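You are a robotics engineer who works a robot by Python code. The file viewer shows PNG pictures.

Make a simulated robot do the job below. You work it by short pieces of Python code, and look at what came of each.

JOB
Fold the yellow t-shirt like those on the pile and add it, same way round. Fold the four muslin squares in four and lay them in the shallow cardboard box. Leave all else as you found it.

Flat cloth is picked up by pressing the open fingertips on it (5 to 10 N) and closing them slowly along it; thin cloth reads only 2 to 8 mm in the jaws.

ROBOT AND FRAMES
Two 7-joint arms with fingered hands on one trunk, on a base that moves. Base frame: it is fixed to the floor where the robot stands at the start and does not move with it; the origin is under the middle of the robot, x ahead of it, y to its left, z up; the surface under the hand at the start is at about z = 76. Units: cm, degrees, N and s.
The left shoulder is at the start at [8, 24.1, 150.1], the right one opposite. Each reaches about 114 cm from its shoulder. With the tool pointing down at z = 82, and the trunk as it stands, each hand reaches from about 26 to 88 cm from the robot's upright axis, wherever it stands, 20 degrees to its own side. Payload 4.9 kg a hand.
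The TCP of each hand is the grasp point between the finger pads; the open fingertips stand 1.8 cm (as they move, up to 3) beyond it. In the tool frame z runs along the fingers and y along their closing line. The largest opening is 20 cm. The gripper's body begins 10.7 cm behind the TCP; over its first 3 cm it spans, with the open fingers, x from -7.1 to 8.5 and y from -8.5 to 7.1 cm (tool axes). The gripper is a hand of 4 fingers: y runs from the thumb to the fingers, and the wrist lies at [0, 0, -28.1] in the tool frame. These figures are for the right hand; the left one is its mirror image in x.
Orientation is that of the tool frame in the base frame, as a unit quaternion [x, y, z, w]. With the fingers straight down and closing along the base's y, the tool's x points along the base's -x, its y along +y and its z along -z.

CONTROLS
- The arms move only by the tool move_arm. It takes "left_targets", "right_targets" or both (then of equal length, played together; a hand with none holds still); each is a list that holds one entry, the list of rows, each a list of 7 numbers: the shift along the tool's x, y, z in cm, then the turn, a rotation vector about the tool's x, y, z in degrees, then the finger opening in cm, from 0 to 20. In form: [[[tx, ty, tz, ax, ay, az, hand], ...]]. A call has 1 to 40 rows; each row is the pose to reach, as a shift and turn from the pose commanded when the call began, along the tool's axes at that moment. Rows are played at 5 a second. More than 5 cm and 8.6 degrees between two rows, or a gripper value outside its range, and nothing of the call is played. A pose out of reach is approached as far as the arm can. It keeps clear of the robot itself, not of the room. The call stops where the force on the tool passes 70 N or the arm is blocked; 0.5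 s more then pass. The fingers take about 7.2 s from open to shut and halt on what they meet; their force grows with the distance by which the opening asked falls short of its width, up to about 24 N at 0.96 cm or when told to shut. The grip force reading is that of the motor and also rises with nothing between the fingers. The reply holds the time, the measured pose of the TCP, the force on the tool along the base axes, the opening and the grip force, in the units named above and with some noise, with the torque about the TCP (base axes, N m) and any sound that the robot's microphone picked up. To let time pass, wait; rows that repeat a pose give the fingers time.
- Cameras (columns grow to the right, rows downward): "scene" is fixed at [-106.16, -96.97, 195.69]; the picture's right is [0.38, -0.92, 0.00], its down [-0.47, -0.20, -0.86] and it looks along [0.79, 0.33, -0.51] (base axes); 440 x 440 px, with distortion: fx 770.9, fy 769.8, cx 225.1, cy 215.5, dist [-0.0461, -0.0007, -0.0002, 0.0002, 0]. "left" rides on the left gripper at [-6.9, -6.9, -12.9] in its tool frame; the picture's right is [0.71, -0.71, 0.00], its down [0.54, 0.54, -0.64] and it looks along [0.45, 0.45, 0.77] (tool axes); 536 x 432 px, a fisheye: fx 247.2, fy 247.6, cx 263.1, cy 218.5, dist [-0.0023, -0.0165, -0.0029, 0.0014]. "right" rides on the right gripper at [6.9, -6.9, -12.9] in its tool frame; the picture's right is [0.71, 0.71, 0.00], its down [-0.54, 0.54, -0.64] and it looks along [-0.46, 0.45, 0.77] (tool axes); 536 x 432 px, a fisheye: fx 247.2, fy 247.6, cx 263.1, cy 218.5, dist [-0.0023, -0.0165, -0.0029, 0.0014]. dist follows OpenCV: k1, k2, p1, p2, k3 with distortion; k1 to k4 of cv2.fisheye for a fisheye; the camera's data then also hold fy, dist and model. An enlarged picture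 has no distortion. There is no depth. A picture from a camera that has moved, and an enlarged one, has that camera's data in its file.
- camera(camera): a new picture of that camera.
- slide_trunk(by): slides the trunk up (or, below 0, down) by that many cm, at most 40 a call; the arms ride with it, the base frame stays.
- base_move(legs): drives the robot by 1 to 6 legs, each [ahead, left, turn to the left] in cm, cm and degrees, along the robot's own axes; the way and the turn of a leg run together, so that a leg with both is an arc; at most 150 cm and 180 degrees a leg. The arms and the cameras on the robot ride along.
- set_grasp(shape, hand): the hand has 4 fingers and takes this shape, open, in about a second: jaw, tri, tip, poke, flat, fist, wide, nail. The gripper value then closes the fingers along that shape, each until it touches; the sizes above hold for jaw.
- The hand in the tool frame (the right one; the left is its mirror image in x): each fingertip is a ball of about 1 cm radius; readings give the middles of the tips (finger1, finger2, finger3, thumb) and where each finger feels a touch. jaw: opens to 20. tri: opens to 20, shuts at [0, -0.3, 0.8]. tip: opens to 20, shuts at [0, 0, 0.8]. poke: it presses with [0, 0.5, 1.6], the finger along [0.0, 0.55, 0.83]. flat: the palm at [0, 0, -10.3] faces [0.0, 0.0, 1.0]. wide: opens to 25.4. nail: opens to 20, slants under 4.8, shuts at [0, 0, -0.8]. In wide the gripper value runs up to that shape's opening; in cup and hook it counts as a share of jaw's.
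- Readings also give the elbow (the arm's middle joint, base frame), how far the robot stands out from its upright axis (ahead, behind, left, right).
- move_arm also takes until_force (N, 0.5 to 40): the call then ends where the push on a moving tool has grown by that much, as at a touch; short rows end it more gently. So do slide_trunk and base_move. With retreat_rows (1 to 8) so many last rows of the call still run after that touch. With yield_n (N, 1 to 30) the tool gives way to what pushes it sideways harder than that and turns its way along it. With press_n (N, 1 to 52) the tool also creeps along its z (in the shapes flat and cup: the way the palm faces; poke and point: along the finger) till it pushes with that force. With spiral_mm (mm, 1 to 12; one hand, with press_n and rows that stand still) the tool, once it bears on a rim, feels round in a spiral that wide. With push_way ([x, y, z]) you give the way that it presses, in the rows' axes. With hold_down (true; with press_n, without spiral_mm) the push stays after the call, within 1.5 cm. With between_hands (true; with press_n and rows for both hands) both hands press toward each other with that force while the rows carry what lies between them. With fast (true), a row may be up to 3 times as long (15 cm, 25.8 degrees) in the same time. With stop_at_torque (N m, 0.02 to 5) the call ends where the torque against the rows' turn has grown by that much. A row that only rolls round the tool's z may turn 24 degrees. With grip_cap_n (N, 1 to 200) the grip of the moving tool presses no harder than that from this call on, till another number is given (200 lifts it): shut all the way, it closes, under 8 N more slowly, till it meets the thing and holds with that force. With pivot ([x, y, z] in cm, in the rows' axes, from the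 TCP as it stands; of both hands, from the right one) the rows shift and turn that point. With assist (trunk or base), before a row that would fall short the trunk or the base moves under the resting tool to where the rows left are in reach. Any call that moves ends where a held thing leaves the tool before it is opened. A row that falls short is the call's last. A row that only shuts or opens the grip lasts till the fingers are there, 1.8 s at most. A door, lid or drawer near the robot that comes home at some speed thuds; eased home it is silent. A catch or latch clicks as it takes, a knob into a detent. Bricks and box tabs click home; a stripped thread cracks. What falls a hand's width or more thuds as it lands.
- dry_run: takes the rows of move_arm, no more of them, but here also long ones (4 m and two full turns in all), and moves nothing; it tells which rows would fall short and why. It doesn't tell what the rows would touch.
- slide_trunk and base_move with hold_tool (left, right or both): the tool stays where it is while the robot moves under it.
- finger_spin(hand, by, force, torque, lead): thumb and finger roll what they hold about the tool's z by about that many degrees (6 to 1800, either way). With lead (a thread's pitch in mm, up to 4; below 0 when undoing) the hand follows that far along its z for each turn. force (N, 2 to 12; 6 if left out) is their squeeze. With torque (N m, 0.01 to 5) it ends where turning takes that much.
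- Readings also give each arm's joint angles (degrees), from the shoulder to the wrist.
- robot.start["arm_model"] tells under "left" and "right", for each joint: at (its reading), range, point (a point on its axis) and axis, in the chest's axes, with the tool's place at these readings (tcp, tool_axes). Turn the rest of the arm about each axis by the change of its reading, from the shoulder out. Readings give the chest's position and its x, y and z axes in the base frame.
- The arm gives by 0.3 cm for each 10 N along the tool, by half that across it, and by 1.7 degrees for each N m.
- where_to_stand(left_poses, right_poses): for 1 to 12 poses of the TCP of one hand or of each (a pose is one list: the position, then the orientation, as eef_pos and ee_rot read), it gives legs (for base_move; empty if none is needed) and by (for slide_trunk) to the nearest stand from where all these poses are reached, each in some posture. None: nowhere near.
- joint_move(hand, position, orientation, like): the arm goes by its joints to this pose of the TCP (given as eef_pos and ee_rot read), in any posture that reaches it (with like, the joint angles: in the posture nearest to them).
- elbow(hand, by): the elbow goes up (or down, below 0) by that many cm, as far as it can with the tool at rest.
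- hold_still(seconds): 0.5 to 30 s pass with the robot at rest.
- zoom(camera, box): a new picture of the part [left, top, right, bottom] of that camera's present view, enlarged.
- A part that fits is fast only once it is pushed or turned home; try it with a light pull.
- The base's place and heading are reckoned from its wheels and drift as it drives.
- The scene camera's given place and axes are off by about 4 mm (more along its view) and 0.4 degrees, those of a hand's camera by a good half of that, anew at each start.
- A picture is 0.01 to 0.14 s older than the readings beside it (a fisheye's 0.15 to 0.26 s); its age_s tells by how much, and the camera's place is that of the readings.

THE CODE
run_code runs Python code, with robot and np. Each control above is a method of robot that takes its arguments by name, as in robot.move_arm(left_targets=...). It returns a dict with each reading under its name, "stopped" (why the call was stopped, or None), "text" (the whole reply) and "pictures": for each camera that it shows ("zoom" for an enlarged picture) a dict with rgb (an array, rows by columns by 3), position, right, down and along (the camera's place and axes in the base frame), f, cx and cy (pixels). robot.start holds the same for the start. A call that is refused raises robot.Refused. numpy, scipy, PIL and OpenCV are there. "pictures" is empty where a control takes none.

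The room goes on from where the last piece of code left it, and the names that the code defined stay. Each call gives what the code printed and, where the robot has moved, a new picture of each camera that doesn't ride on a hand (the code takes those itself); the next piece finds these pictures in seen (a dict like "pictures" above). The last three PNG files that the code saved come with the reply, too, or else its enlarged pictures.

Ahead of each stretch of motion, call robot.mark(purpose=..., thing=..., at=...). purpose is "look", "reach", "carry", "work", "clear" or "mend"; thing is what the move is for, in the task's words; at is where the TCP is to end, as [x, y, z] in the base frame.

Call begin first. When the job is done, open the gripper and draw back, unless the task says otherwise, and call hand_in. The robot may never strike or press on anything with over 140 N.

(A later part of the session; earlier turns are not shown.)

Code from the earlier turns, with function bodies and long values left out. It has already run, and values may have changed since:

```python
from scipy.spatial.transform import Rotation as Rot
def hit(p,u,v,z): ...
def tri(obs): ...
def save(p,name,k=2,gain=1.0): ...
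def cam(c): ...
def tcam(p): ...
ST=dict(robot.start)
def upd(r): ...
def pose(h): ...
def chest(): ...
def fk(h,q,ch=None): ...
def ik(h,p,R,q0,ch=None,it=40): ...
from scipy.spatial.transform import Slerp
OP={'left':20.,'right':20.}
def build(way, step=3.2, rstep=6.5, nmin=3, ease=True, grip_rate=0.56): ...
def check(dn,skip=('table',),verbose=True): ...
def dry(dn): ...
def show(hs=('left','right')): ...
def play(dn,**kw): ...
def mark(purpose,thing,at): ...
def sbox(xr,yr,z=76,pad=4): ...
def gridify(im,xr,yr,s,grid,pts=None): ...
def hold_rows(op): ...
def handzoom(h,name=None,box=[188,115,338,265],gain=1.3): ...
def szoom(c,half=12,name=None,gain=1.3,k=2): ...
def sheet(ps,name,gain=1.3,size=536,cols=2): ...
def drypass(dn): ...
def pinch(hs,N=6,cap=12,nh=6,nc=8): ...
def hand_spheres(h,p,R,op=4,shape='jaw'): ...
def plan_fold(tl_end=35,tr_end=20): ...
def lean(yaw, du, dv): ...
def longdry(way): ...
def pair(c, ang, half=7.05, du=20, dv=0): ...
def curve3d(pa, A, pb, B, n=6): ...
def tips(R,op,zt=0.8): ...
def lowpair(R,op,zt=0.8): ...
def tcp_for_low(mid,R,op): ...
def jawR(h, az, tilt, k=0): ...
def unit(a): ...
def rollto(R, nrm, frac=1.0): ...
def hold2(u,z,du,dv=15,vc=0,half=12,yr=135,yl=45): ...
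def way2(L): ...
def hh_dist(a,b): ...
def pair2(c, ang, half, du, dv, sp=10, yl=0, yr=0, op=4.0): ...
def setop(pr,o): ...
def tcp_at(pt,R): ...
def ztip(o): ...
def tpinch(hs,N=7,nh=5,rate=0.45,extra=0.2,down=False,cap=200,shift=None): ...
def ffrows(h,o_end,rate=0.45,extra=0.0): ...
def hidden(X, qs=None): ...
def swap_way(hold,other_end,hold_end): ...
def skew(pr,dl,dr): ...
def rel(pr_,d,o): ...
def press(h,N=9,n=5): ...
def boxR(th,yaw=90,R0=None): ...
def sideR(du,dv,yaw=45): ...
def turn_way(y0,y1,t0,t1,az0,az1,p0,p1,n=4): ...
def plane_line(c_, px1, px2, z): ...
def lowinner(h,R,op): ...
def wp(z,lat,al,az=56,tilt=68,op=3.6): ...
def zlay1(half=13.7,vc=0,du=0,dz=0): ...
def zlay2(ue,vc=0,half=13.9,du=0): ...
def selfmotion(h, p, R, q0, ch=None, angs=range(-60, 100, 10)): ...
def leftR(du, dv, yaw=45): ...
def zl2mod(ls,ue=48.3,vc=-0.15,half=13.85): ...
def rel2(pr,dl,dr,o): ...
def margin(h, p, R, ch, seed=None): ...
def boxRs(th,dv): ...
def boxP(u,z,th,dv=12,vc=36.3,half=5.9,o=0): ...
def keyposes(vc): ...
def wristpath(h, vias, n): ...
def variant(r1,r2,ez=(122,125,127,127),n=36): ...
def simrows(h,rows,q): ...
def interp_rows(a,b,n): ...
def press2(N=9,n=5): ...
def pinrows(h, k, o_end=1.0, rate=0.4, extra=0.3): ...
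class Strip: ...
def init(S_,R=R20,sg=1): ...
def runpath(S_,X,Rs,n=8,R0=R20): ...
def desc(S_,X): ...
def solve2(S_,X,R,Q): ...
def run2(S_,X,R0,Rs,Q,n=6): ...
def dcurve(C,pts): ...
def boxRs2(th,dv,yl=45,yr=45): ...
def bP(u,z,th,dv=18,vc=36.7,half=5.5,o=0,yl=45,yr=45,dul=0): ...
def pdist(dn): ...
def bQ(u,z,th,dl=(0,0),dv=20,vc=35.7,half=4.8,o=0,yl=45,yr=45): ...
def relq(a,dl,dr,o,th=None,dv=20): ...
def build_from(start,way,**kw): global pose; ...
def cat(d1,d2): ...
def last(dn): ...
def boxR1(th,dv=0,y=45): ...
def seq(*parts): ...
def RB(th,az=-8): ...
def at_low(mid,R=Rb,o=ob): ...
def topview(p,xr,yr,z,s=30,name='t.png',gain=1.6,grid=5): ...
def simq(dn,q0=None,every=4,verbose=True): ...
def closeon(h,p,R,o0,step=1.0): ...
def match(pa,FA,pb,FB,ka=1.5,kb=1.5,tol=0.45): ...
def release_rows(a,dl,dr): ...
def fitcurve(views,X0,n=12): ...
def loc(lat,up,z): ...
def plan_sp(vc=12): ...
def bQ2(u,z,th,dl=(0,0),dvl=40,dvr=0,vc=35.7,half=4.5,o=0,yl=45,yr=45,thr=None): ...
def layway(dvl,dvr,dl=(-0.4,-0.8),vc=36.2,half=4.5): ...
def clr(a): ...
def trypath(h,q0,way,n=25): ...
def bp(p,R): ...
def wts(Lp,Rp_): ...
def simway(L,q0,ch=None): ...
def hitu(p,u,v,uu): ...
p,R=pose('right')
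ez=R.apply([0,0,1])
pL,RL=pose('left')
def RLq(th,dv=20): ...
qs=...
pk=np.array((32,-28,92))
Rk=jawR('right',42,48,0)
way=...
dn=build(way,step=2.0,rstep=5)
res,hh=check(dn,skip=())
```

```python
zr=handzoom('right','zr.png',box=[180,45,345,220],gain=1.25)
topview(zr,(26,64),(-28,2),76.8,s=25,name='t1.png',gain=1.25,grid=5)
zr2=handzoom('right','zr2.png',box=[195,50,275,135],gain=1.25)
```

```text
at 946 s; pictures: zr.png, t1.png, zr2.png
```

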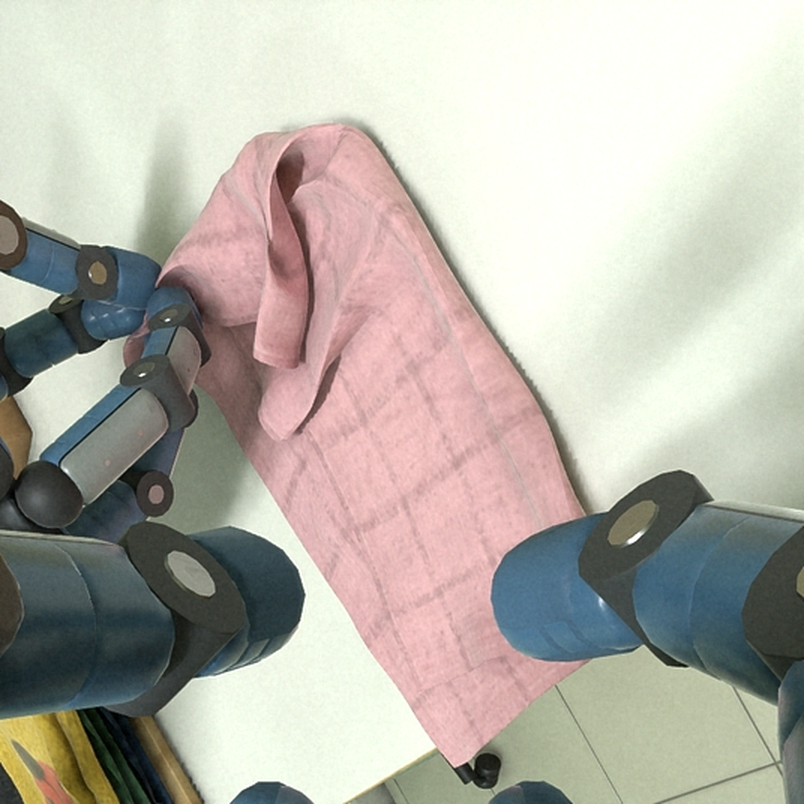

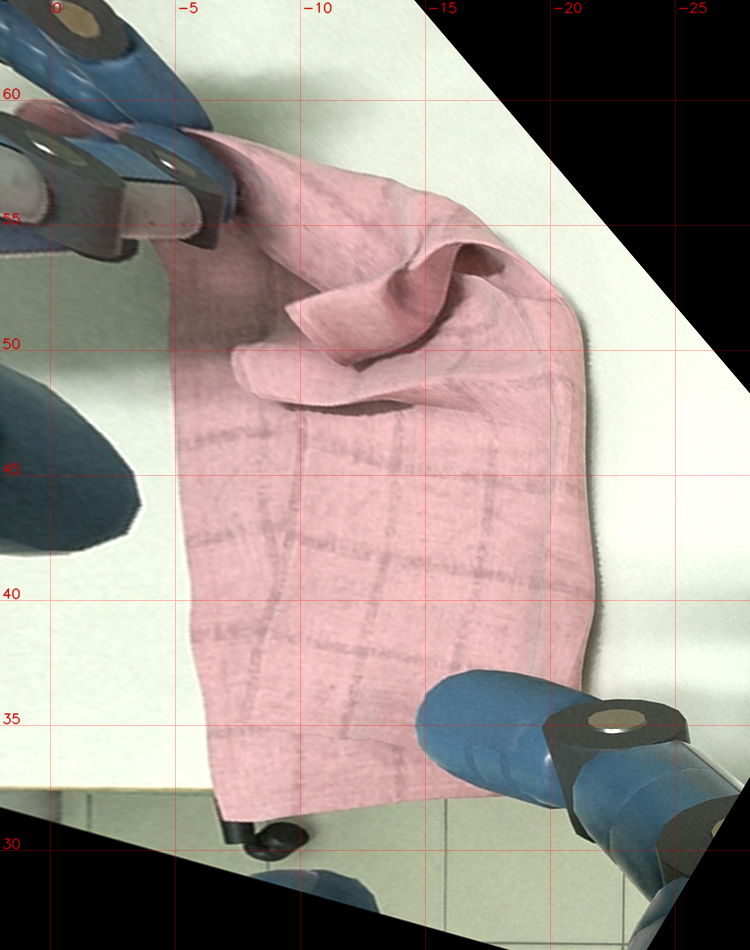

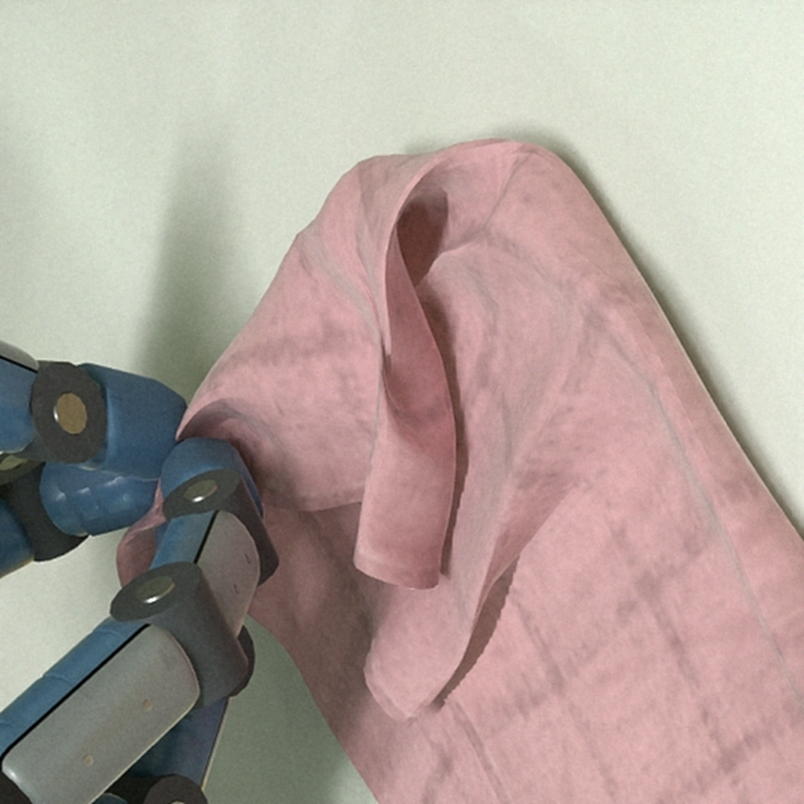

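```python
pL,RL=pose('left');p,R=pose('right')
for hp,pk,Rk in [((40,4,122),(34,-20,96),jawR('right',55,62,0)),((44,6,122),(32,-22,92),jawR('right',50,66,0)),((44,0,122),(36,-24,92),jawR('right',60,66,0)),((46,8,122),(30,-18,90),jawR('right',45,70,0))]:
    hp=np.array(hp,float);pk=np.array(pk,float)
    way={'left':[((53,-7,90),RLq(24,10),0),((hp+np.array([53,-7,90]))/2+[-1,0,0],RLq(28,16),0),(hp,RLq(32,24),0)],
     'right':[(p*0.7+pk*0.3,None,5.5),(p*0.3+pk*0.7,Rk,5.5),(pk,Rk,5.5)]}
    dn=build(way,step=3.0,rstep=5);print(hp,pk,check(dn,skip=(),verbose=False));qs=simq(dn,every=99)
    print([hidden((hp[0],hp[1]+vv,zz),qs) for zz in (85,95,108) for vv in (-8,4)])
```

```text
[ 40.   4. 122.] [ 34. -20.  96.] ({'left': [(3.7, 'table', 0), (21.5, 'shelf', 0), 0], 'right': [(12.7, 'table', 0), (30.8, 'table', 10), np.float64(9.3)]}, (15.4, 6))
 sim left margin 18 err 0.0 [[47, 102, -96, 126, 66, -50, -141]]
 sim right margin 1 err 9.3 [[90, 57, -116, 114, 90, -29, -171]]
[5.4, 3.6, 8.7, 6.5, 13.0, 10.7]
[ 44.   6. 122.] [ 32. -22.  92.] ({'left': [(3.7, 'table', 0), (21.6, 'shelf', 0), 0], 'right': [(12.2, 'table', 10), (28.4, 'table', 10), 0]}, (16.9, 2))
 sim left margin 18 err 0.0 [[48, 102, -97, 120, 71, -47, -149]]
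 sim right margin 4 err 0.0 [[73, 80, -141, 111, 76, 18, -152]]
[-4.7, -4.9, -2.9, -2.7, 3.0, 3.1]
[ 44.   0. 122.] [ 36. -24.  92.] ({'left': [(3.7, 'table', 0), (21.5, 'shelf', 0), 0], 'right': [(12.2, 'table', 9), (25.4, 'table', 15), np.float64(18.7)]}, (16.6, 5))
 sim left margin 18 err 0.0 [[41, 100, -96, 118, 68, -50, -143]]
 sim right margin 1 err 18.7 [[98, 30, -98, 99, 90, -62, -171]]
[8.8, 13.8, 14.5, 15.8, 22.3, 18.2]
[ 46.   8. 122.] [ 30. -18.  90.] ({'left': [(3.7, 'table', 0), (21.6, 'shelf', 0), 0], 'right': [(10.2, 'table', 16), (27.8, 'table', 16), 0]}, (16.7, 2))
 sim left margin 18 err 0.0 [[49, 102, -97, 117, 74, -45, -154]]
 sim right margin 10 err 0.0 [[90, 60, -136, 113, 61, 3, -155]]
[7.5, 5.6, 10.4, 8.3, 14.8, 12.5]
at 946 s; pictures: none, as the robot has not moved
```

```python
hp=np.array((43,5,122.));pk=np.array((33,-19,94.));Rk=jawR('right',48,64,1)
way={'left':[((53,-7,90),RLq(24,10),0),((hp+np.array([53,-7,90]))/2+[-1,0,0],RLq(28,16),0),(hp,RLq(32,24),0)],
     'right':[(p*0.7+pk*0.3,jawR('right',44,53,0.33),5.5),(p*0.3+pk*0.7,jawR('right',46,59,0.66),5.5),(pk,Rk,5.5)]}
dn=build(way,step=3.0,rstep=6);res,hh=check(dn,skip=());qs=simq(dn,every=6)
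print([hidden((hp[0],hp[1]+vv,zz),qs) for zz in (85,95,108) for vv in (-8,4)])
if hh[0]>=1 and drypass(dn):
    mark('mend','pink muslin square, hang it from one corner',hp)
    r=play(dn);upd(robot.hold_still(seconds=0.8));show()
    pl=cam('left');pr=cam('right');PL=tcam(pl);PR=tcam(pr);save(pl,'l.png',2,1.3);save(pr,'r.png',2,1.3);sz=szoom((43,4,101),24,'s.png')
```

```text
check left hand (3.2, 'table', 0) arm (21.5, 'shelf', 0) ikerr 0 q [  47.  102.  -96.  121.   69.  -48. -146.]
 check right hand (12.3, 'table', 2) arm (30.6, 'table', 17) ikerr 0 q [ 105.   41. -119.  116.   74.  -37.  -89.]
 rows 19 hand-hand (15.3, 7)
 sim left margin 17 err 0.0 [[15, 80, -113, 80, 59, -49, -145], [31, 91, -108, 107, 58, -52, -139], [46, 101, -97, 121, 68, -48, -146], [47, 102, -96, 121, 69, -48, -146]]
 sim right margin 2 err 0.0 [[97, 57, -119, 118, 65, -32, -125], [101, 48, -119, 117, 69, -35, -108], [105, 41, -119, 116, 74, -37, -90], [105, 41, -119, 116, 74, -37, -89]]
[4.1, 10.7, 9.7, 13.6, 18.3, 16.1]
 left: p[ 42.89   5.   122.07] z[ 0.49 -0.41 -0.77] y[-0.45  0.65 -0.62] open 2.07 grip 23.7 F[-2.5  0.8 -1.3] elbow[ 13.  54. 152.] q[  48  102  -96  122   69  -47 -146]
 right: p[ 33.01 -18.92  93.96] z[ 0.6   0.66 -0.44] y[-0.31  0.71  0.63] open 5.46 grip 0.0 F[ 2.3 -2.   2.4] elbow[-19. -58. 114.] q[  96   52 -122  117   72  -24  -79]
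 t 951.1 stopped None
at 952 s; pictures: scene, l.png, r.png, s.png
```

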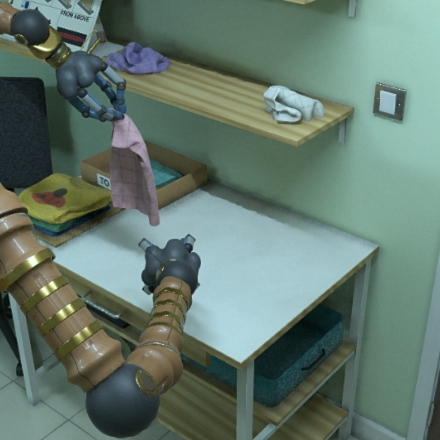

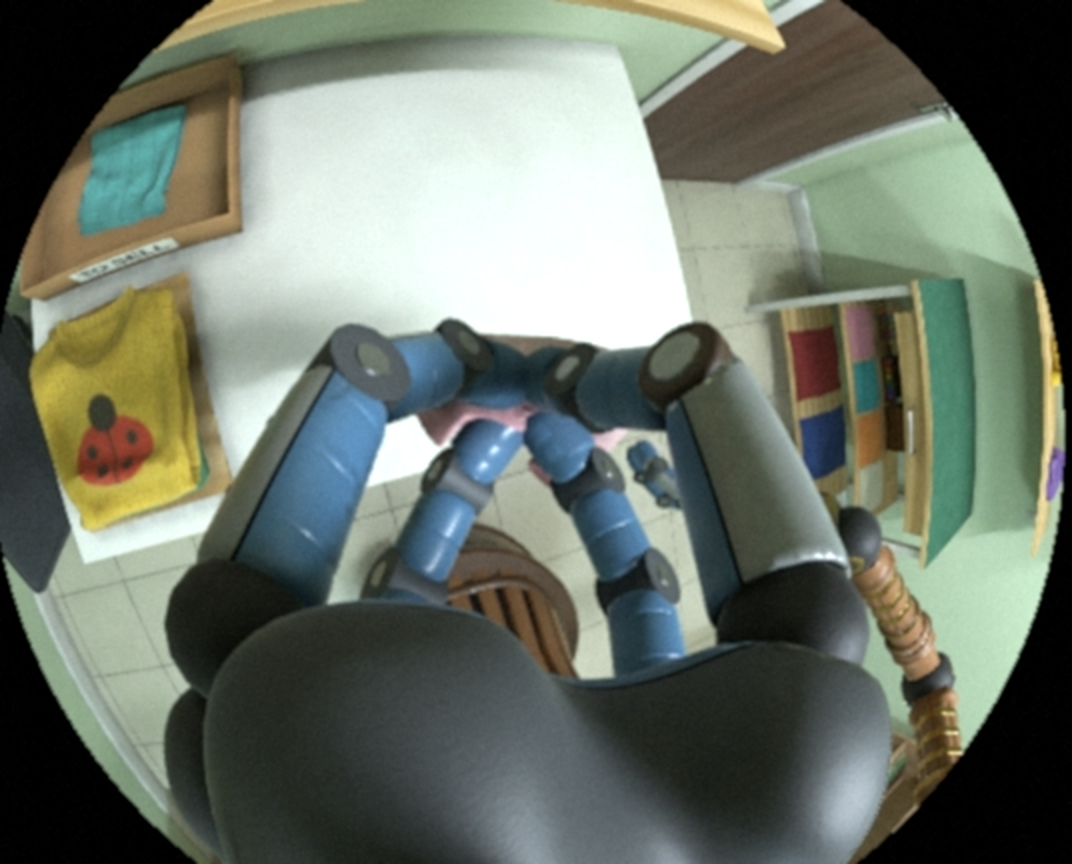

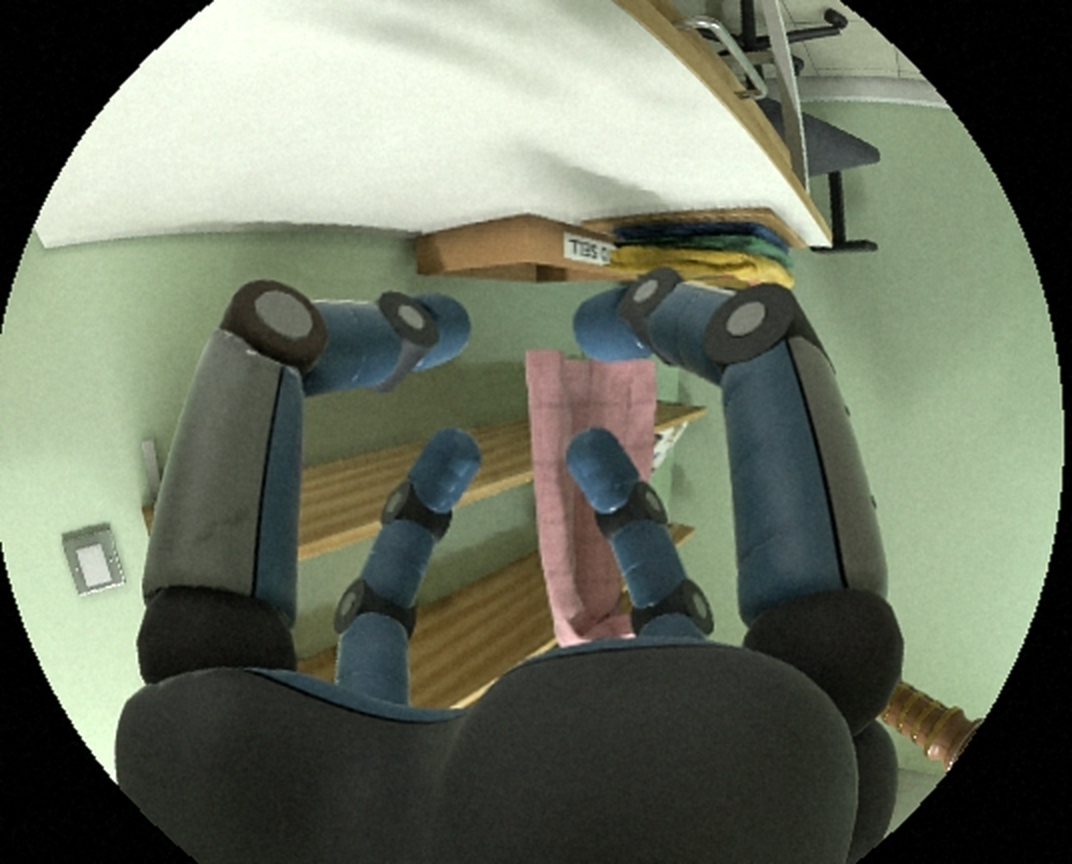

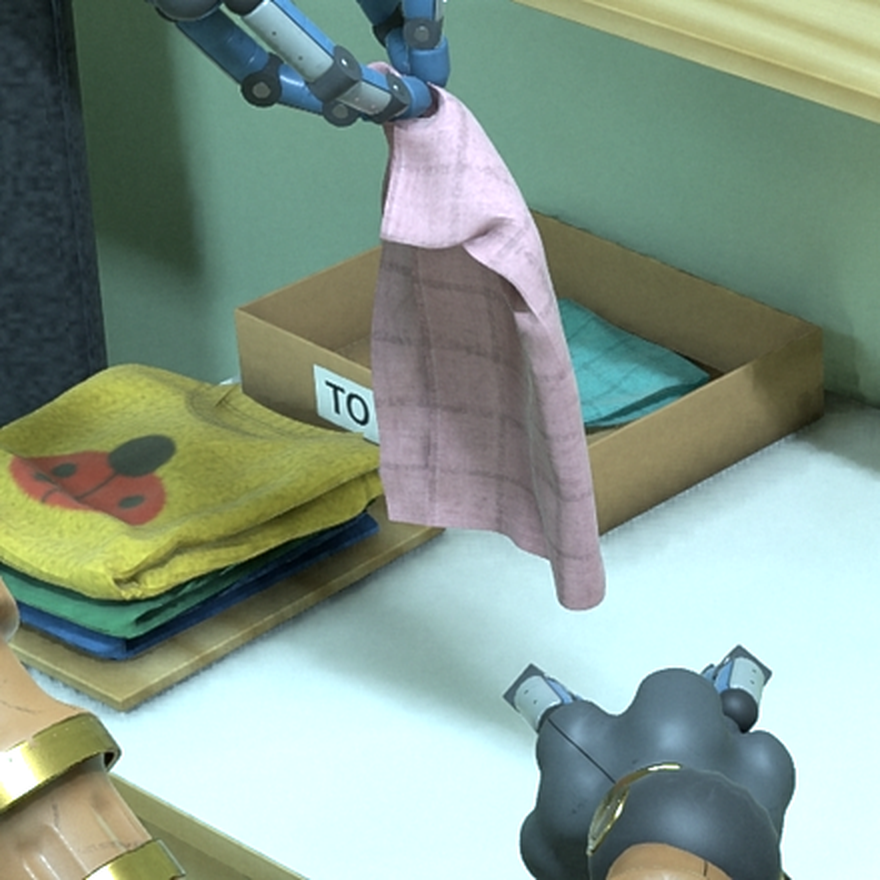

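```python
zr=handzoom('right','zr.png',box=[245,150,345,250],gain=1.3)
sz2=szoom((43,4,96),10,'s.png')
```

```text
at 952 s; pictures: zr.png, s.png
```

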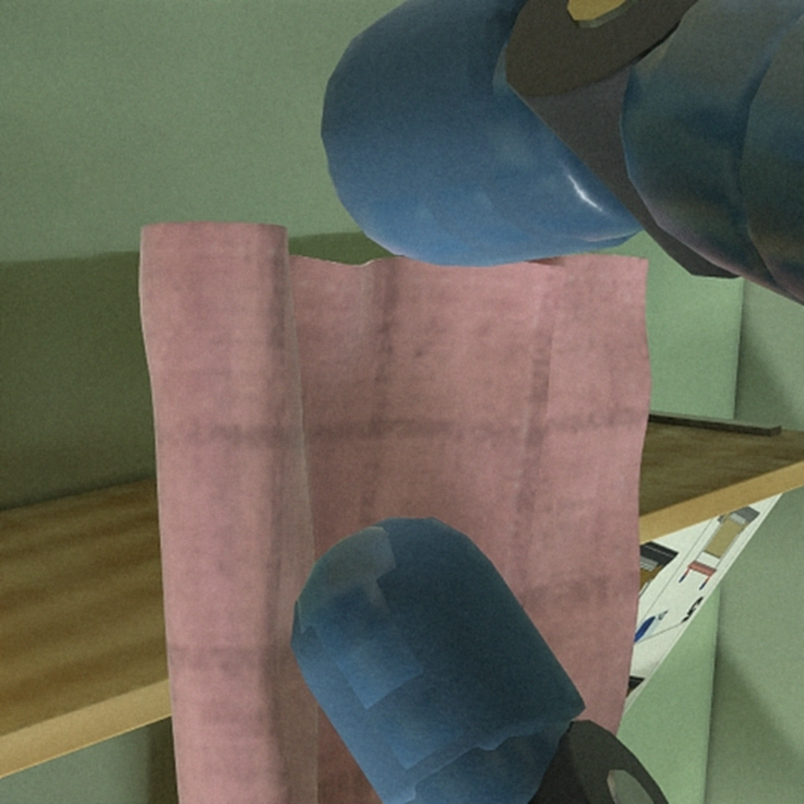

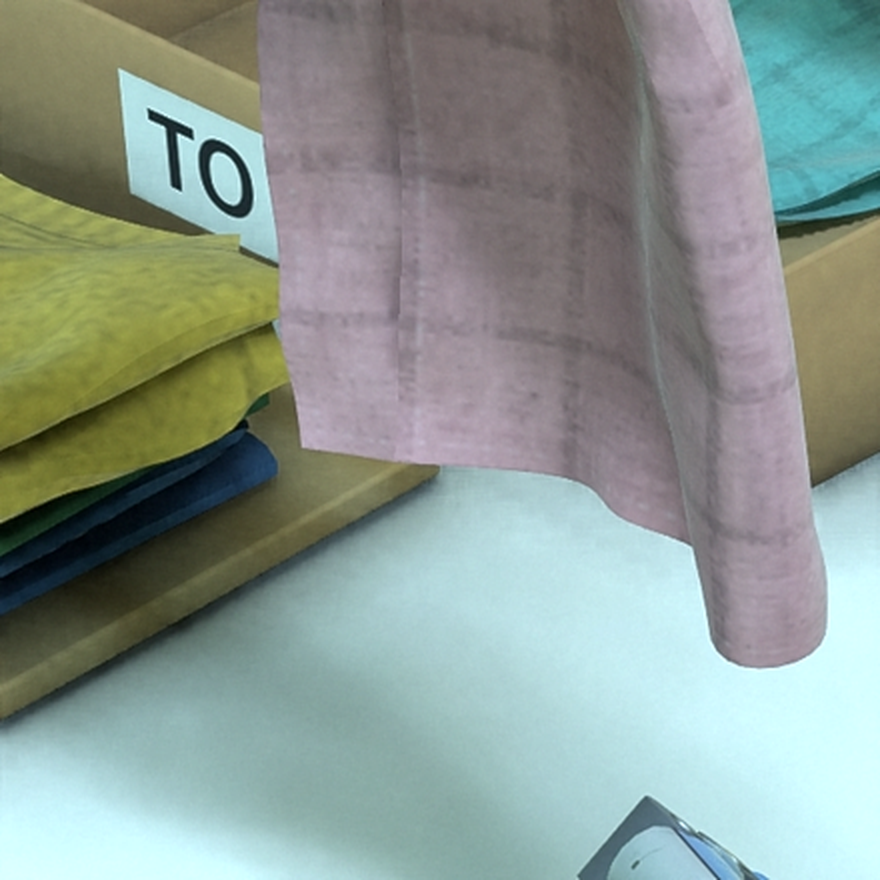

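```python
print('outer corner',tri([(zr,647/1.5,258/1.5),(sz2,301/2,447/2)]))
print('inner corner',tri([(zr,562/1.5,258/1.5),(sz2,395/2,460/2)]))
print('line1',tri([(zr,388/1.5,260/1.5),(sz2,570/2,477/2)]))
print('tube near',tri([(zr,280/1.5,225/1.5),(sz2,720/2,658/2)]))
print('tube far',tri([(zr,143/1.5,226/1.5),(sz2,826/2,635/2)]))
```

```text
outer corner (array([42.66,  8.69, 94.41]), [0.11, 0.11])
inner corner (array([43.68,  6.66, 94.34]), [0.12, 0.12])
line1 (array([45.79,  3.04, 94.27]), [0.07, 0.07])
tube near (array([43.47, -3.79, 93.1 ]), [0.11, 0.11])
tube far (array([45.66, -5.03, 93.16]), [0.09, 0.09])
at 952 s; pictures: none, as the robot has not moved
```

```python
p,R=pose('right')
vL=-2.3
Lw=[((34,1.5,113),RLq(28,22)),((28,-1.5,104),RLq(24,20)),((28.5,vL,98.8),RLq(22,20)),((35,vL,98),RLq(24,18)),((42,vL,95),RLq(25,15)),((48,vL,89.3),RLq(25,12)),((52.3,vL,83.8),RLq(24,10)),((54.3,vL,79.9),RLq(23,8))]
pk=np.array((24,-24,86.));Rk=jawR('right',38,56,0.5)
fr=[0.3,0.6,0.8,1,1,1,1,1]
way={'left':[(a,b,0) for a,b in Lw],'right':[(p*(1-f)+pk*f,Slerp([0,1],Rot.concatenate([R,Rk]))(f),5.5) for f in fr]}
dn=build(way,step=2.3,rstep=6);res,hh=check(dn,skip=());qs=simq(dn,every=6)
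print([hidden((uu,vv,76),qs) for uu in (30,45,57) for vv in (2,-14)]);print(dry(dn)[:200])
```

```text
check left hand (2.3, 'table', 29) arm (23.1, 'shelf', 29) ikerr 0 q [  12.   73. -119.   66.   61.  -41. -151.]
 check right hand (10.2, 'table', 15) arm (30.7, 'table', 0) ikerr 0.1 q [ 106.   58. -138.  120.   39.  -17.  -93.]
 rows 30 hand-hand (16.9, 12)
 sim left margin 14 err 0.0 [[43, 96, -103, 130, 56, -54, -131], [36, 86, -112, 131, 44, -61, -121], [31, 84, -114, 114, 46, -54, -129], [22, 80, -117, 91, 51, -48, -138], [12, 73, -119, 66, 61, -41, -151]]
 sim right margin 1 err 0.1 [[98, 55, -126, 117, 67, -22, -86], [103, 56, -132, 119, 56, -20, -92], [106, 58, -138, 120, 39, -17, -93], [106, 58, -138, 120, 39, -17, -93], [106, 58, -138, 120, 39, -17, -93]]
[4.3, -2.6, 6.9, 6.6, 11.6, 13.5]
every row is in reach
left fingertips at the last pose, as now bent (base frame): [[52.7, -17.3, 79.9], [51.1, -16.7, 79.1], [50.6, -18.1, 79.3], [52.2, -18.6, 80.0]]
right fingertips at the last pose
at 952 s; pictures: scene
```

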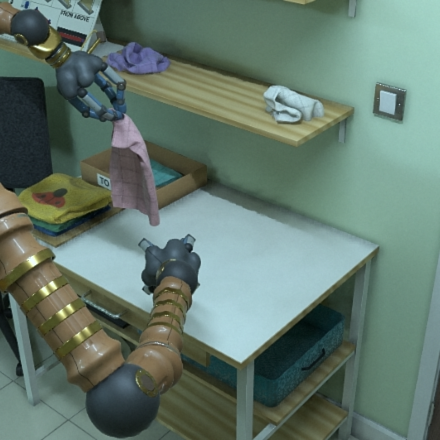

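```python
pk=np.array((28,-23,87.));Rk=jawR('right',40,52,0.3)
way={'left':[(a,b,0) for a,b in Lw],'right':[(p*(1-f)+pk*f,Slerp([0,1],Rot.concatenate([R,Rk]))(f),5.5) for f in fr]}
dn=build(way,step=2.3,rstep=6);res,hh=check(dn,skip=());qs=simq(dn,every=99)
if hh[0]>=1 and drypass(dn):
    mark('mend','pink muslin square, lay the strip with its tail over the edge',dn['left'][-1][0])
    r=play(dn);upd(robot.hold_still(seconds=0.5));show()
    pl=cam('left');pr=cam('right');PL=tcam(pl);PR=tcam(pr);save(pr,'r.png',2,1.25);sz=szoom((42,-6,77),18,'s.png');topview(PR,(24,62),(-22,8),76.8,s=25,name='t1.png',gain=1.25,grid=5)
```

```text
check left hand (2.3, 'table', 29) arm (23.1, 'shelf', 29) ikerr 0 q [  12.   73. -119.   66.   61.  -41. -151.]
 check right hand (8.3, 'table', 16) arm (30.7, 'table', 0) ikerr 0 q [  97.   59. -131.  119.   40.  -24. -106.]
 rows 30 hand-hand (15.2, 16)
 sim left margin 14 err 0.0 [[12, 73, -119, 66, 61, -41, -151]]
 sim right margin 10 err 0.0 [[97, 59, -131, 119, 40, -24, -106]]
 left: p[54.36 -2.3  79.85] z[ 0.39 -0.14 -0.91] y[-0.61  0.7  -0.37] open 2.07 grip 24.0 F[-2.2  2.3 -0.3] elbow[ 22.  30. 128.] q[  13   73 -118   68   59  -41 -150]
 right: p[ 28.02 -23.06  87.  ] z[ 0.6   0.51 -0.61] y[-0.76  0.61 -0.24] open 5.46 grip 0.0 F[ 2.  -1.1  2.1] elbow[-21. -61. 117.] q[  97   59 -132  120   38  -24 -105]
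 t 958.9 stopped None
at 959 s; pictures: scene, r.png, s.png, t1.png
```

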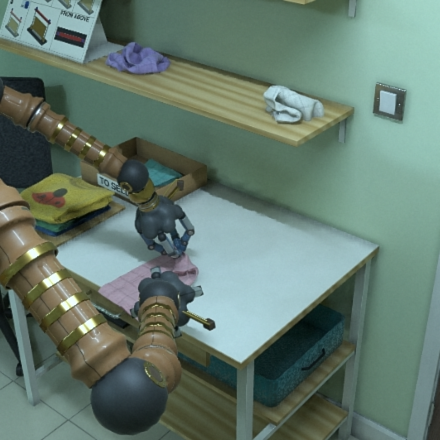

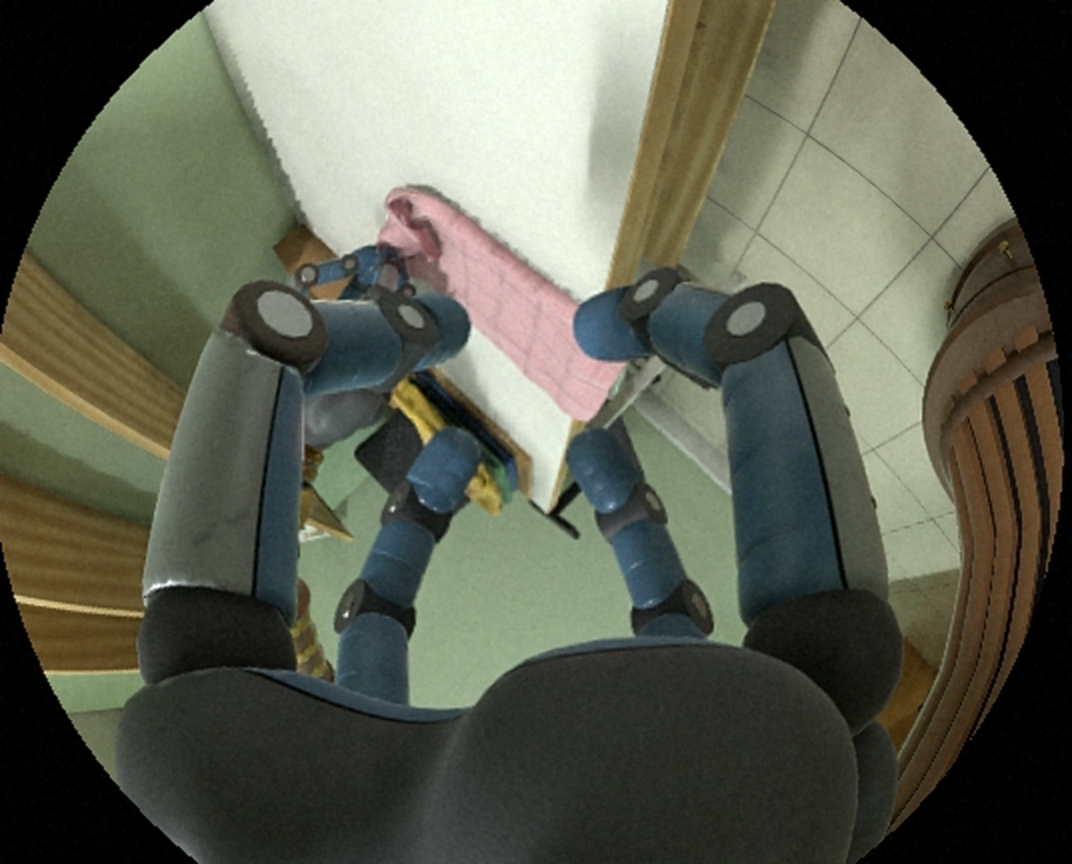

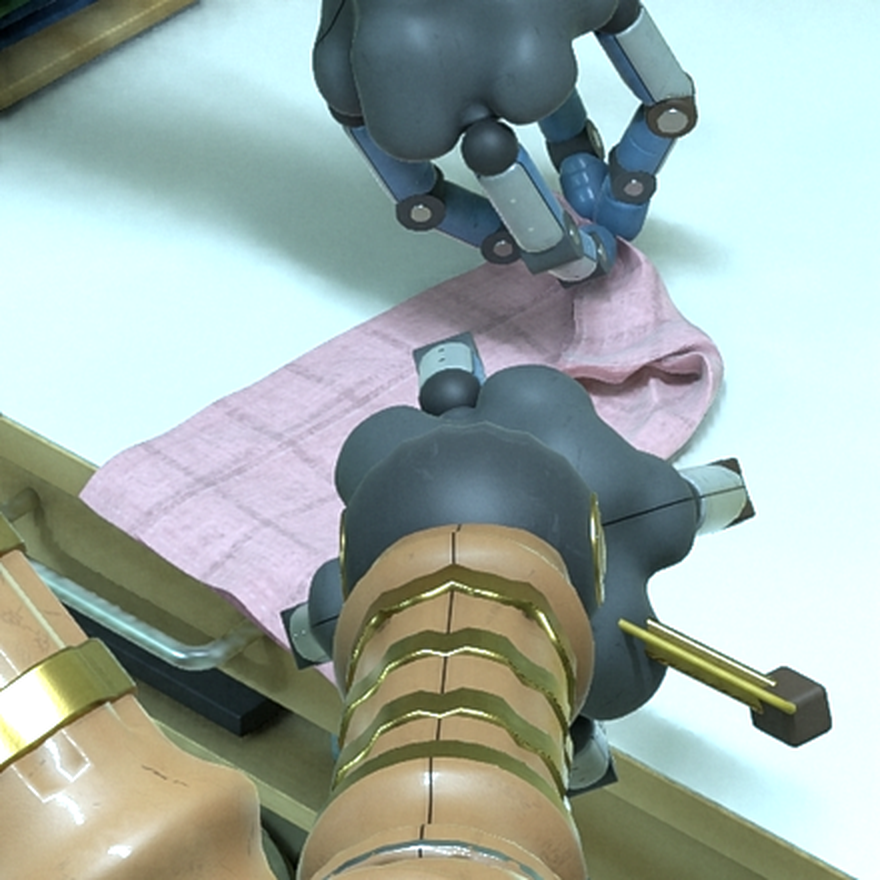

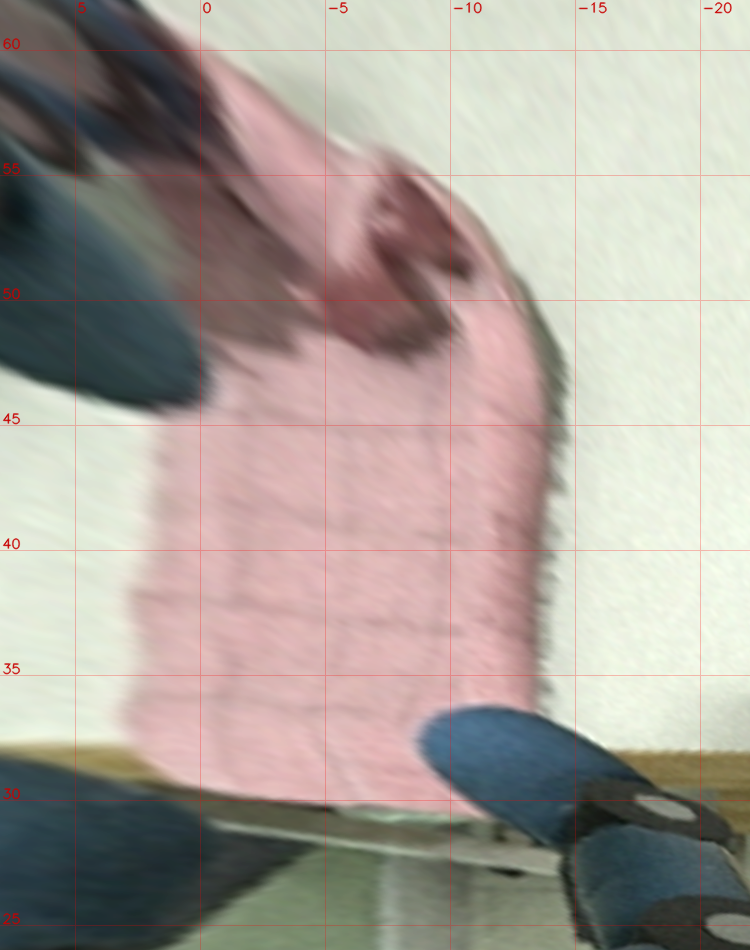

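```python
print('outer',tri([(PR,590/2,421/2),(sz,82/2,494/2)]))
print([hitu(sz,u/2,v/2,uu).tolist() for u,v in [(82,494),(128,535),(245,607),(290,648)] for uu in (30,)])
print([hit(sz,u/2,v/2,76).round(1).tolist() for u,v in [(0,415),(98,470),(620,716),(880,855)]])
pL,RL=pose('left');p,R=pose('right')
pre=bQ2(25.5,79.0,58,(0,0),21,21,vc=-6.7,half=6.0,o=7)
d1={'left':[(pL+[0,0,0.15*i],RL,o) for i,o in enumerate([2.4,3.0,3.6,4.2])],'right':[(p,R,5.5)]*4}
way={'left':[(pL+[0.5,1.5,5],RL,5),((46,2,90),RLq(32,14),6),((32,1.5,87),RLq(48,20),7),pre[0]],
     'right':[(p,R,5.5),(p*0.7+pre[1][0]*0.3,jawR('right',34,54,0.2),6),(p*0.3+pre[1][0]*0.7,jawR('right',28,57,0.1),6.6),pre[1]]}
dn=cat(d1,build_from(last(d1),way,step=3.0,rstep=6));res,hh=check(dn,skip=());qs=simq(dn,every=6);print(dry(dn)[:200])
```

```text
outer (array([31.21,  4.35, 75.49]), [0.2, 0.2])
[[30.0, 2.7, 77.2], [30.0, 0.2, 76.3], [30.0, -6.4, 75.9], [30.0, -8.8, 75.0]]
[[32.7, 10.7, 76.0], [32.6, 4.7, 76.0], [34.0, -22.5, 76.0], [34.0, -35.3, 76.0]]
 check left hand (1.3, 'table', 0) arm (21.7, 'shelf', 5) ikerr 0 q [  47.   50. -143.  109.  -37.  -63. -111.]
 check right hand (5.1, 'table', 19) arm (28.7, 'table', 19) ikerr 5.2 q [  99.   44. -146.  112.  -36.  -29.  -54.]
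 rows 20 hand-hand (3.4, 19)
 sim left margin 4 err 0.0 [[15, 77, -117, 72, 61, -44, -151], [36, 74, -122, 110, 18, -53, -124], [47, 54, -140, 113, -29, -63, -114], [47, 50, -143, 109, -37, -63, -111]]
 sim right margin 1 err 5.2 [[96, 59, -132, 119, 39, -23, -105], [106, 47, -140, 118, 15, -26, -104], [104, 43, -146, 114, -25, -26, -68], [99, 44, -146, 112, -36, -29, -54]]
right hand would fall short: row 17, 18, 19, 20 (row 17: joint 1, 3 at its end (1 is at the shoulder); short by 0.7 cm and 1.0 degrees; another posture of the arm reaches the last pose; with assist th
at 959 s; pictures: scene
```

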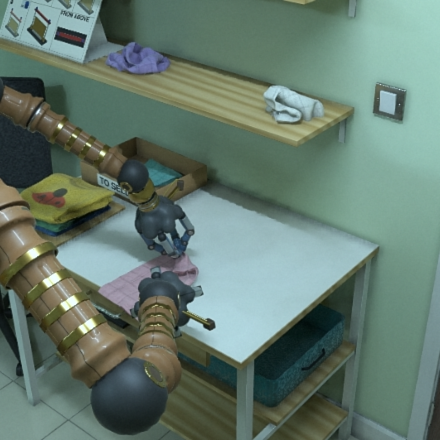

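```python
c1,C1=chest();qn={h:ST[h+'_joint angles'] for h in OP}
for back,up in [(0,-10),(0,-18),(8,0),(8,-10),(14,0)]:
  ch=(c1+np.array([-back,0,up]),C1)
  for th in (50,60):
    L=[bQ2(32,86,48,(0,0),20,26,vc=-6.7,half=7),bQ2(24,79,th,(0,0),20,22,vc=-6.7,half=6.0),bQ2(29,77,th,(0,0),20,22,vc=-6.7,half=4.7)]
    print(back,up,th,simway(L,qn,ch))
```

```text
0 -10 50 {'left': ([38, 63, -134, 119, -14, -67, -113], (10, 3), 0.0), 'right': ([100, 40, -138, 123, 4, -41, -90], (1, 1), 0.0)}
0 -10 60 {'left': ([38, 60, -138, 116, -28, -71, -110], (5, 3), 0.0), 'right': ([95, 45, -142, 120, -24, -34, -65], (1, 1), 3.5)}
0 -18 50 {'left': ([36, 71, -130, 128, -6, -72, -112], (10, 4), 0.0), 'right': ([97, 42, -131, 133, 8, -51, -90], (4, 1), 0.0)}
0 -18 60 {'left': ([35, 68, -134, 126, -20, -78, -111], (9, 3), 0.0), 'right': ([100, 44, -139, 131, -9, -40, -82], (1, 1), 0.0)}
8 0 50 {'left': ([38, 54, -129, 97, -18, -50, -116], (14, 3), 0.0), 'right': ([93, 30, -127, 101, 11, -30, -102], (6, 1), 0.0)}
8 0 60 {'left': ([40, 49, -131, 94, -34, -52, -111], (11, 3), 0.0), 'right': ([98, 29, -133, 98, -8, -18, -90], (1, 1), 0.0)}
8 -10 50 {'left': ([37, 64, -127, 111, -8, -58, -117], (17, 3), 0.0), 'right': ([88, 36, -123, 115, 12, -41, -96], (11, 1), 0.0)}
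8 -10 60 {'left': ([38, 60, -130, 109, -24, -61, -114], (13, 3), 0.0), 'right': ([98, 33, -131, 113, 1, -30, -97], (2, 1), 0.0)}
14 0 50 {'left': ([36, 53, -123, 90, -14, -43, -120], (20, 3), 0.0), 'right': ([78, 30, -114, 94, 16, -29, -103], (13, 1), 0.0)}
14 0 60 {'left': ([39, 47, -123, 87, -32, -45, -115], (18, 3), 0.0), 'right': ([87, 25, -119, 91, 6, -18, -105], (7, 1), 0.0)}
at 959 s; pictures: none, as the robot has not moved
```

```python
ch=(c1+np.array([-10,0,0]),C1);q=np.array(qn['left'],float)
for b in np.linspace(0,10,6):
    q,e=ik('left',*pose('left'),q,(c1+np.array([-b,0,0]),C1))
print(q.round(),e)
if e<0.2:
    mark('reach','pink muslin square, near end of the strip',(18,-23,87))
    r=upd(robot.base_move(legs=[[-10,0,0]],hold_tool='left'));show();print(chest()[0].round(2))
    p,R=pose('right');pre=bQ2(25.8,79.2,57,(0,0),20,22,vc=-6.7,half=5.6,o=7)[1]
    dn=build({'right':[pre]},step=2.2,rstep=5);res,hh=check(dn,skip=());simq(dn,every=99);print(dry(dn)[:200])
```

```text
[  -2.   70. -116.   32.   90.  -36. -171.] 6.71500331710075
at 959 s; pictures: none, as the robot has not moved
```

```python
ok=True;qq={}
for h in OP:
    q=np.array(qn[h],float)
    for b in np.linspace(0,17,8):
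        q,e=ik(h,*pose(h),q,(c1+np.array([0,0,-b]),C1))
    qq[h]=q;print(h,q.round(),round(e,2),fk(h,q,(c1+np.array([0,0,-17]),C1))[2][3].round());ok&=e<0.2
ch=(c1+np.array([0,0,-17]),C1)
for th in (54,58):
    L=[bQ2(32,86,48,(0,0),20,26,vc=-6.7,half=7),bQ2(25.5,79,th,(0,0),20,23,vc=-6.7,half=6.0),bQ2(28.5,77,th,(0,0),20,23,vc=-6.7,half=4.7)]
    print(th,simway(L,qq,ch))
```

```text
left [  18.   87. -113.   83.   67.  -52. -149.] 0.0 [ 24.  35. 121.]
right [  96.   68. -117.  137.   47.  -37.  -97.] 0.0 [-20. -65. 108.]
54 {'left': ([34, 70, -133, 127, -13, -75, -110], (11, 4), 0.0), 'right': ([99, 43, -136, 131, 2, -44, -87], (4, 1), 0.0)}
58 {'left': ([34, 69, -135, 126, -18, -77, -109], (10, 3), 0.0), 'right': ([102, 43, -139, 130, -3, -40, -87], (1, 1), 0.0)}
at 959 s; pictures: none, as the robot has not moved
```

```python
mark('reach','pink muslin square, near end of the strip',(26,-12.3,79))
r=upd(robot.slide_trunk(by=-17,hold_tool='both'));show();print(chest()[0].round(2))
pre=bQ2(26.0,79.4,55,(0,0),20,23,vc=-6.9,half=5.6,o=7)[1]
dn=build({'right':[pre]},step=2.2,rstep=5);res,hh=check(dn,skip=());simq(dn,every=99)
if drypass(dn):
    r=play(dn);show(['right'])
    pr=cam('right');PR=tcam(pr);save(pr,'r.png',2,1.25);sz=szoom((32,-6,77),12,'s.png');zr=handzoom('right','zr.png',box=[178,85,368,265],gain=1.25)
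```

```text
left: p[54.38 -2.32 79.95] z[ 0.39 -0.14 -0.91] y[-0.61  0.7  -0.37] open 2.07 grip 23.9 F[-1.3  1.1  1.7] elbow[ 24.  35. 122.] q[  19   87 -113   84   66  -52 -149]
 right: p[ 28.05 -23.02  87.02] z[ 0.6   0.51 -0.61] y[-0.76  0.61 -0.24] open 5.46 grip 0.0 F[ 2.7 -2.4  3.1] elbow[-20. -65. 107.] q[  96   67 -117  137   46  -38  -97]
 t 962.0 stopped None
[-26.95  -0.2  126.07]
 check right hand (4.9, 'table', 7) arm (29.3, 'table', 7) ikerr 0 q [ 106.   44. -140.  136.    3.  -44.  -91.]
 rows 8 hand-hand (17.7, 5)
 sim right margin 1 err 0.0 [[106, 44, -140, 136, 3, -44, -91]]
 right: p[ 25.92 -12.51  79.35] z[ 0.75  0.4  -0.53] y[-0.64  0.65 -0.42] open 6.93 grip 0.1 F[ 1.4 -2.9  2.5] elbow[-19. -58.  96.] q[  95   52 -138  137   -6  -45  -74]
 t 964.0 stopped None
at 964 s; pictures: scene, r.png, s.png, zr.png
```

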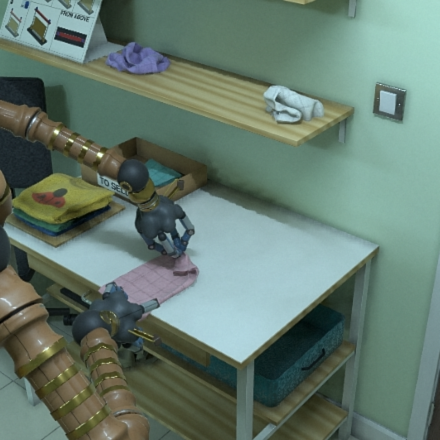

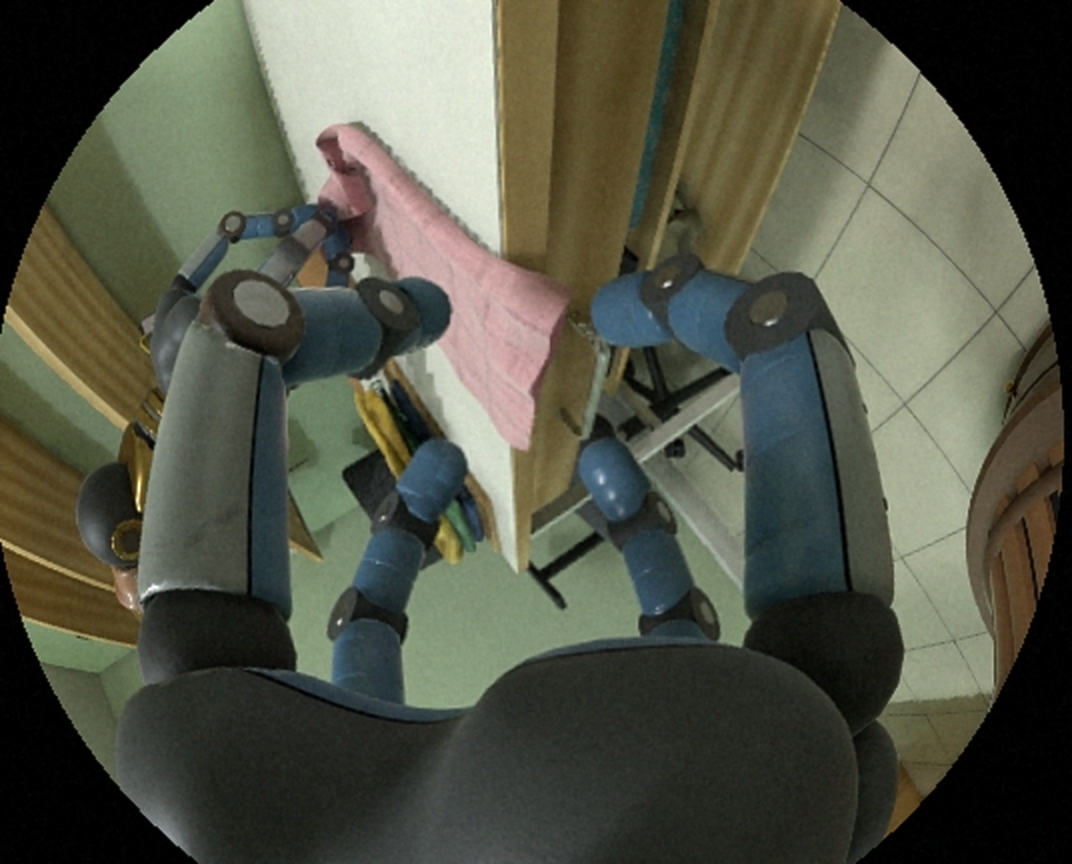

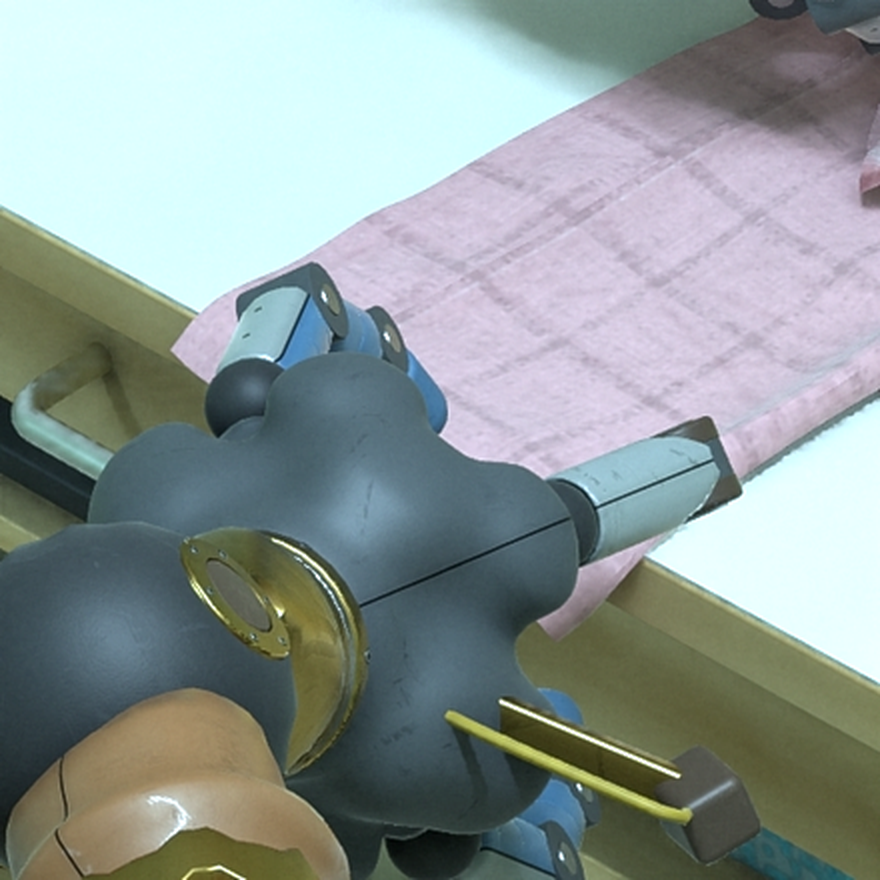

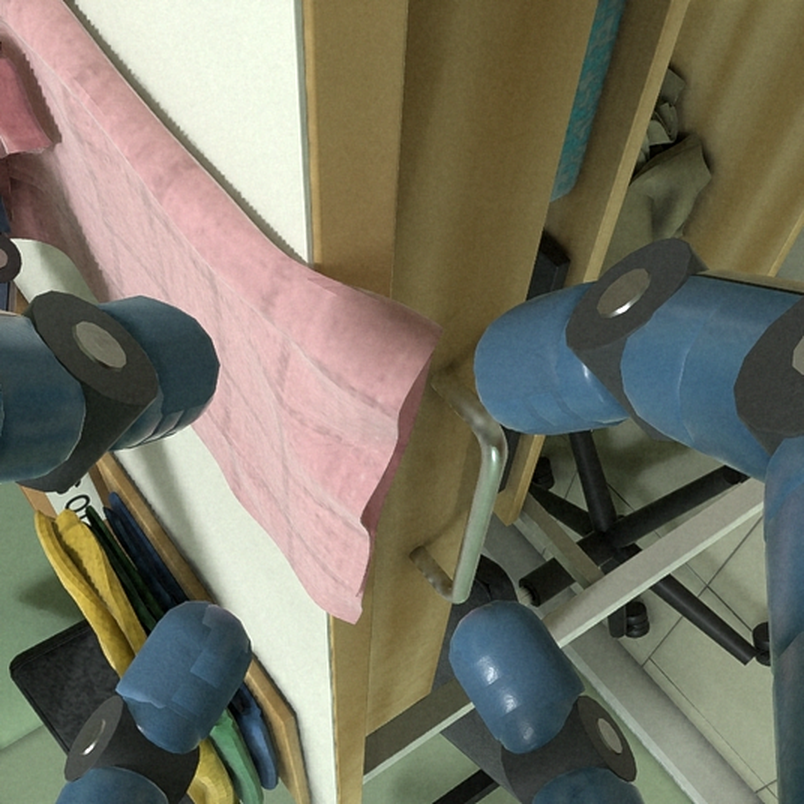

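```python
print('crease corner',tri([(zr,440/1.5,330/1.5),(sz,555/2,640/2)]))
print('outer corner',tri([(zr,358/1.5,622/1.5),(sz,172/2,350/2)]))
print('edge',tri([(zr,312/1.5,262/1.5),(sz,641/2,555/2)]),[hit(zr,u/1.5,v/1.5,76).round(2) for u,v in [(303,10),(312,262),(332,620)]])
print([hitu(zr,u/1.5,v/1.5,uu).tolist() for u,v in [(398,420),(388,470),(362,520),(368,545)] for uu in (29.5,30.3)])
```

```text
crease corner (array([ 30.07, -11.62,  74.07]), [0.09, 0.09])
outer corner (array([31.41,  4.67, 75.38]), [0.16, 0.16])
edge (array([ 32.95, -12.19,  75.55]), [0.08, 0.08]) [array([ 32.08, -18.16,  76.  ]), array([ 32.2 , -12.87,  76.  ]), array([32.09,  5.09, 76.  ])]
[[29.5, -9.9, 75.5], [30.3, -8.6, 74.8], [29.5, -8.0, 75.7], [30.3, -6.6, 75.1], [29.5, -6.3, 76.5], [30.3, -4.7, 75.9], [29.5, -4.8, 76.3], [30.3, -3.0, 75.7]]
at 964 s; pictures: none, as the robot has not moved
```

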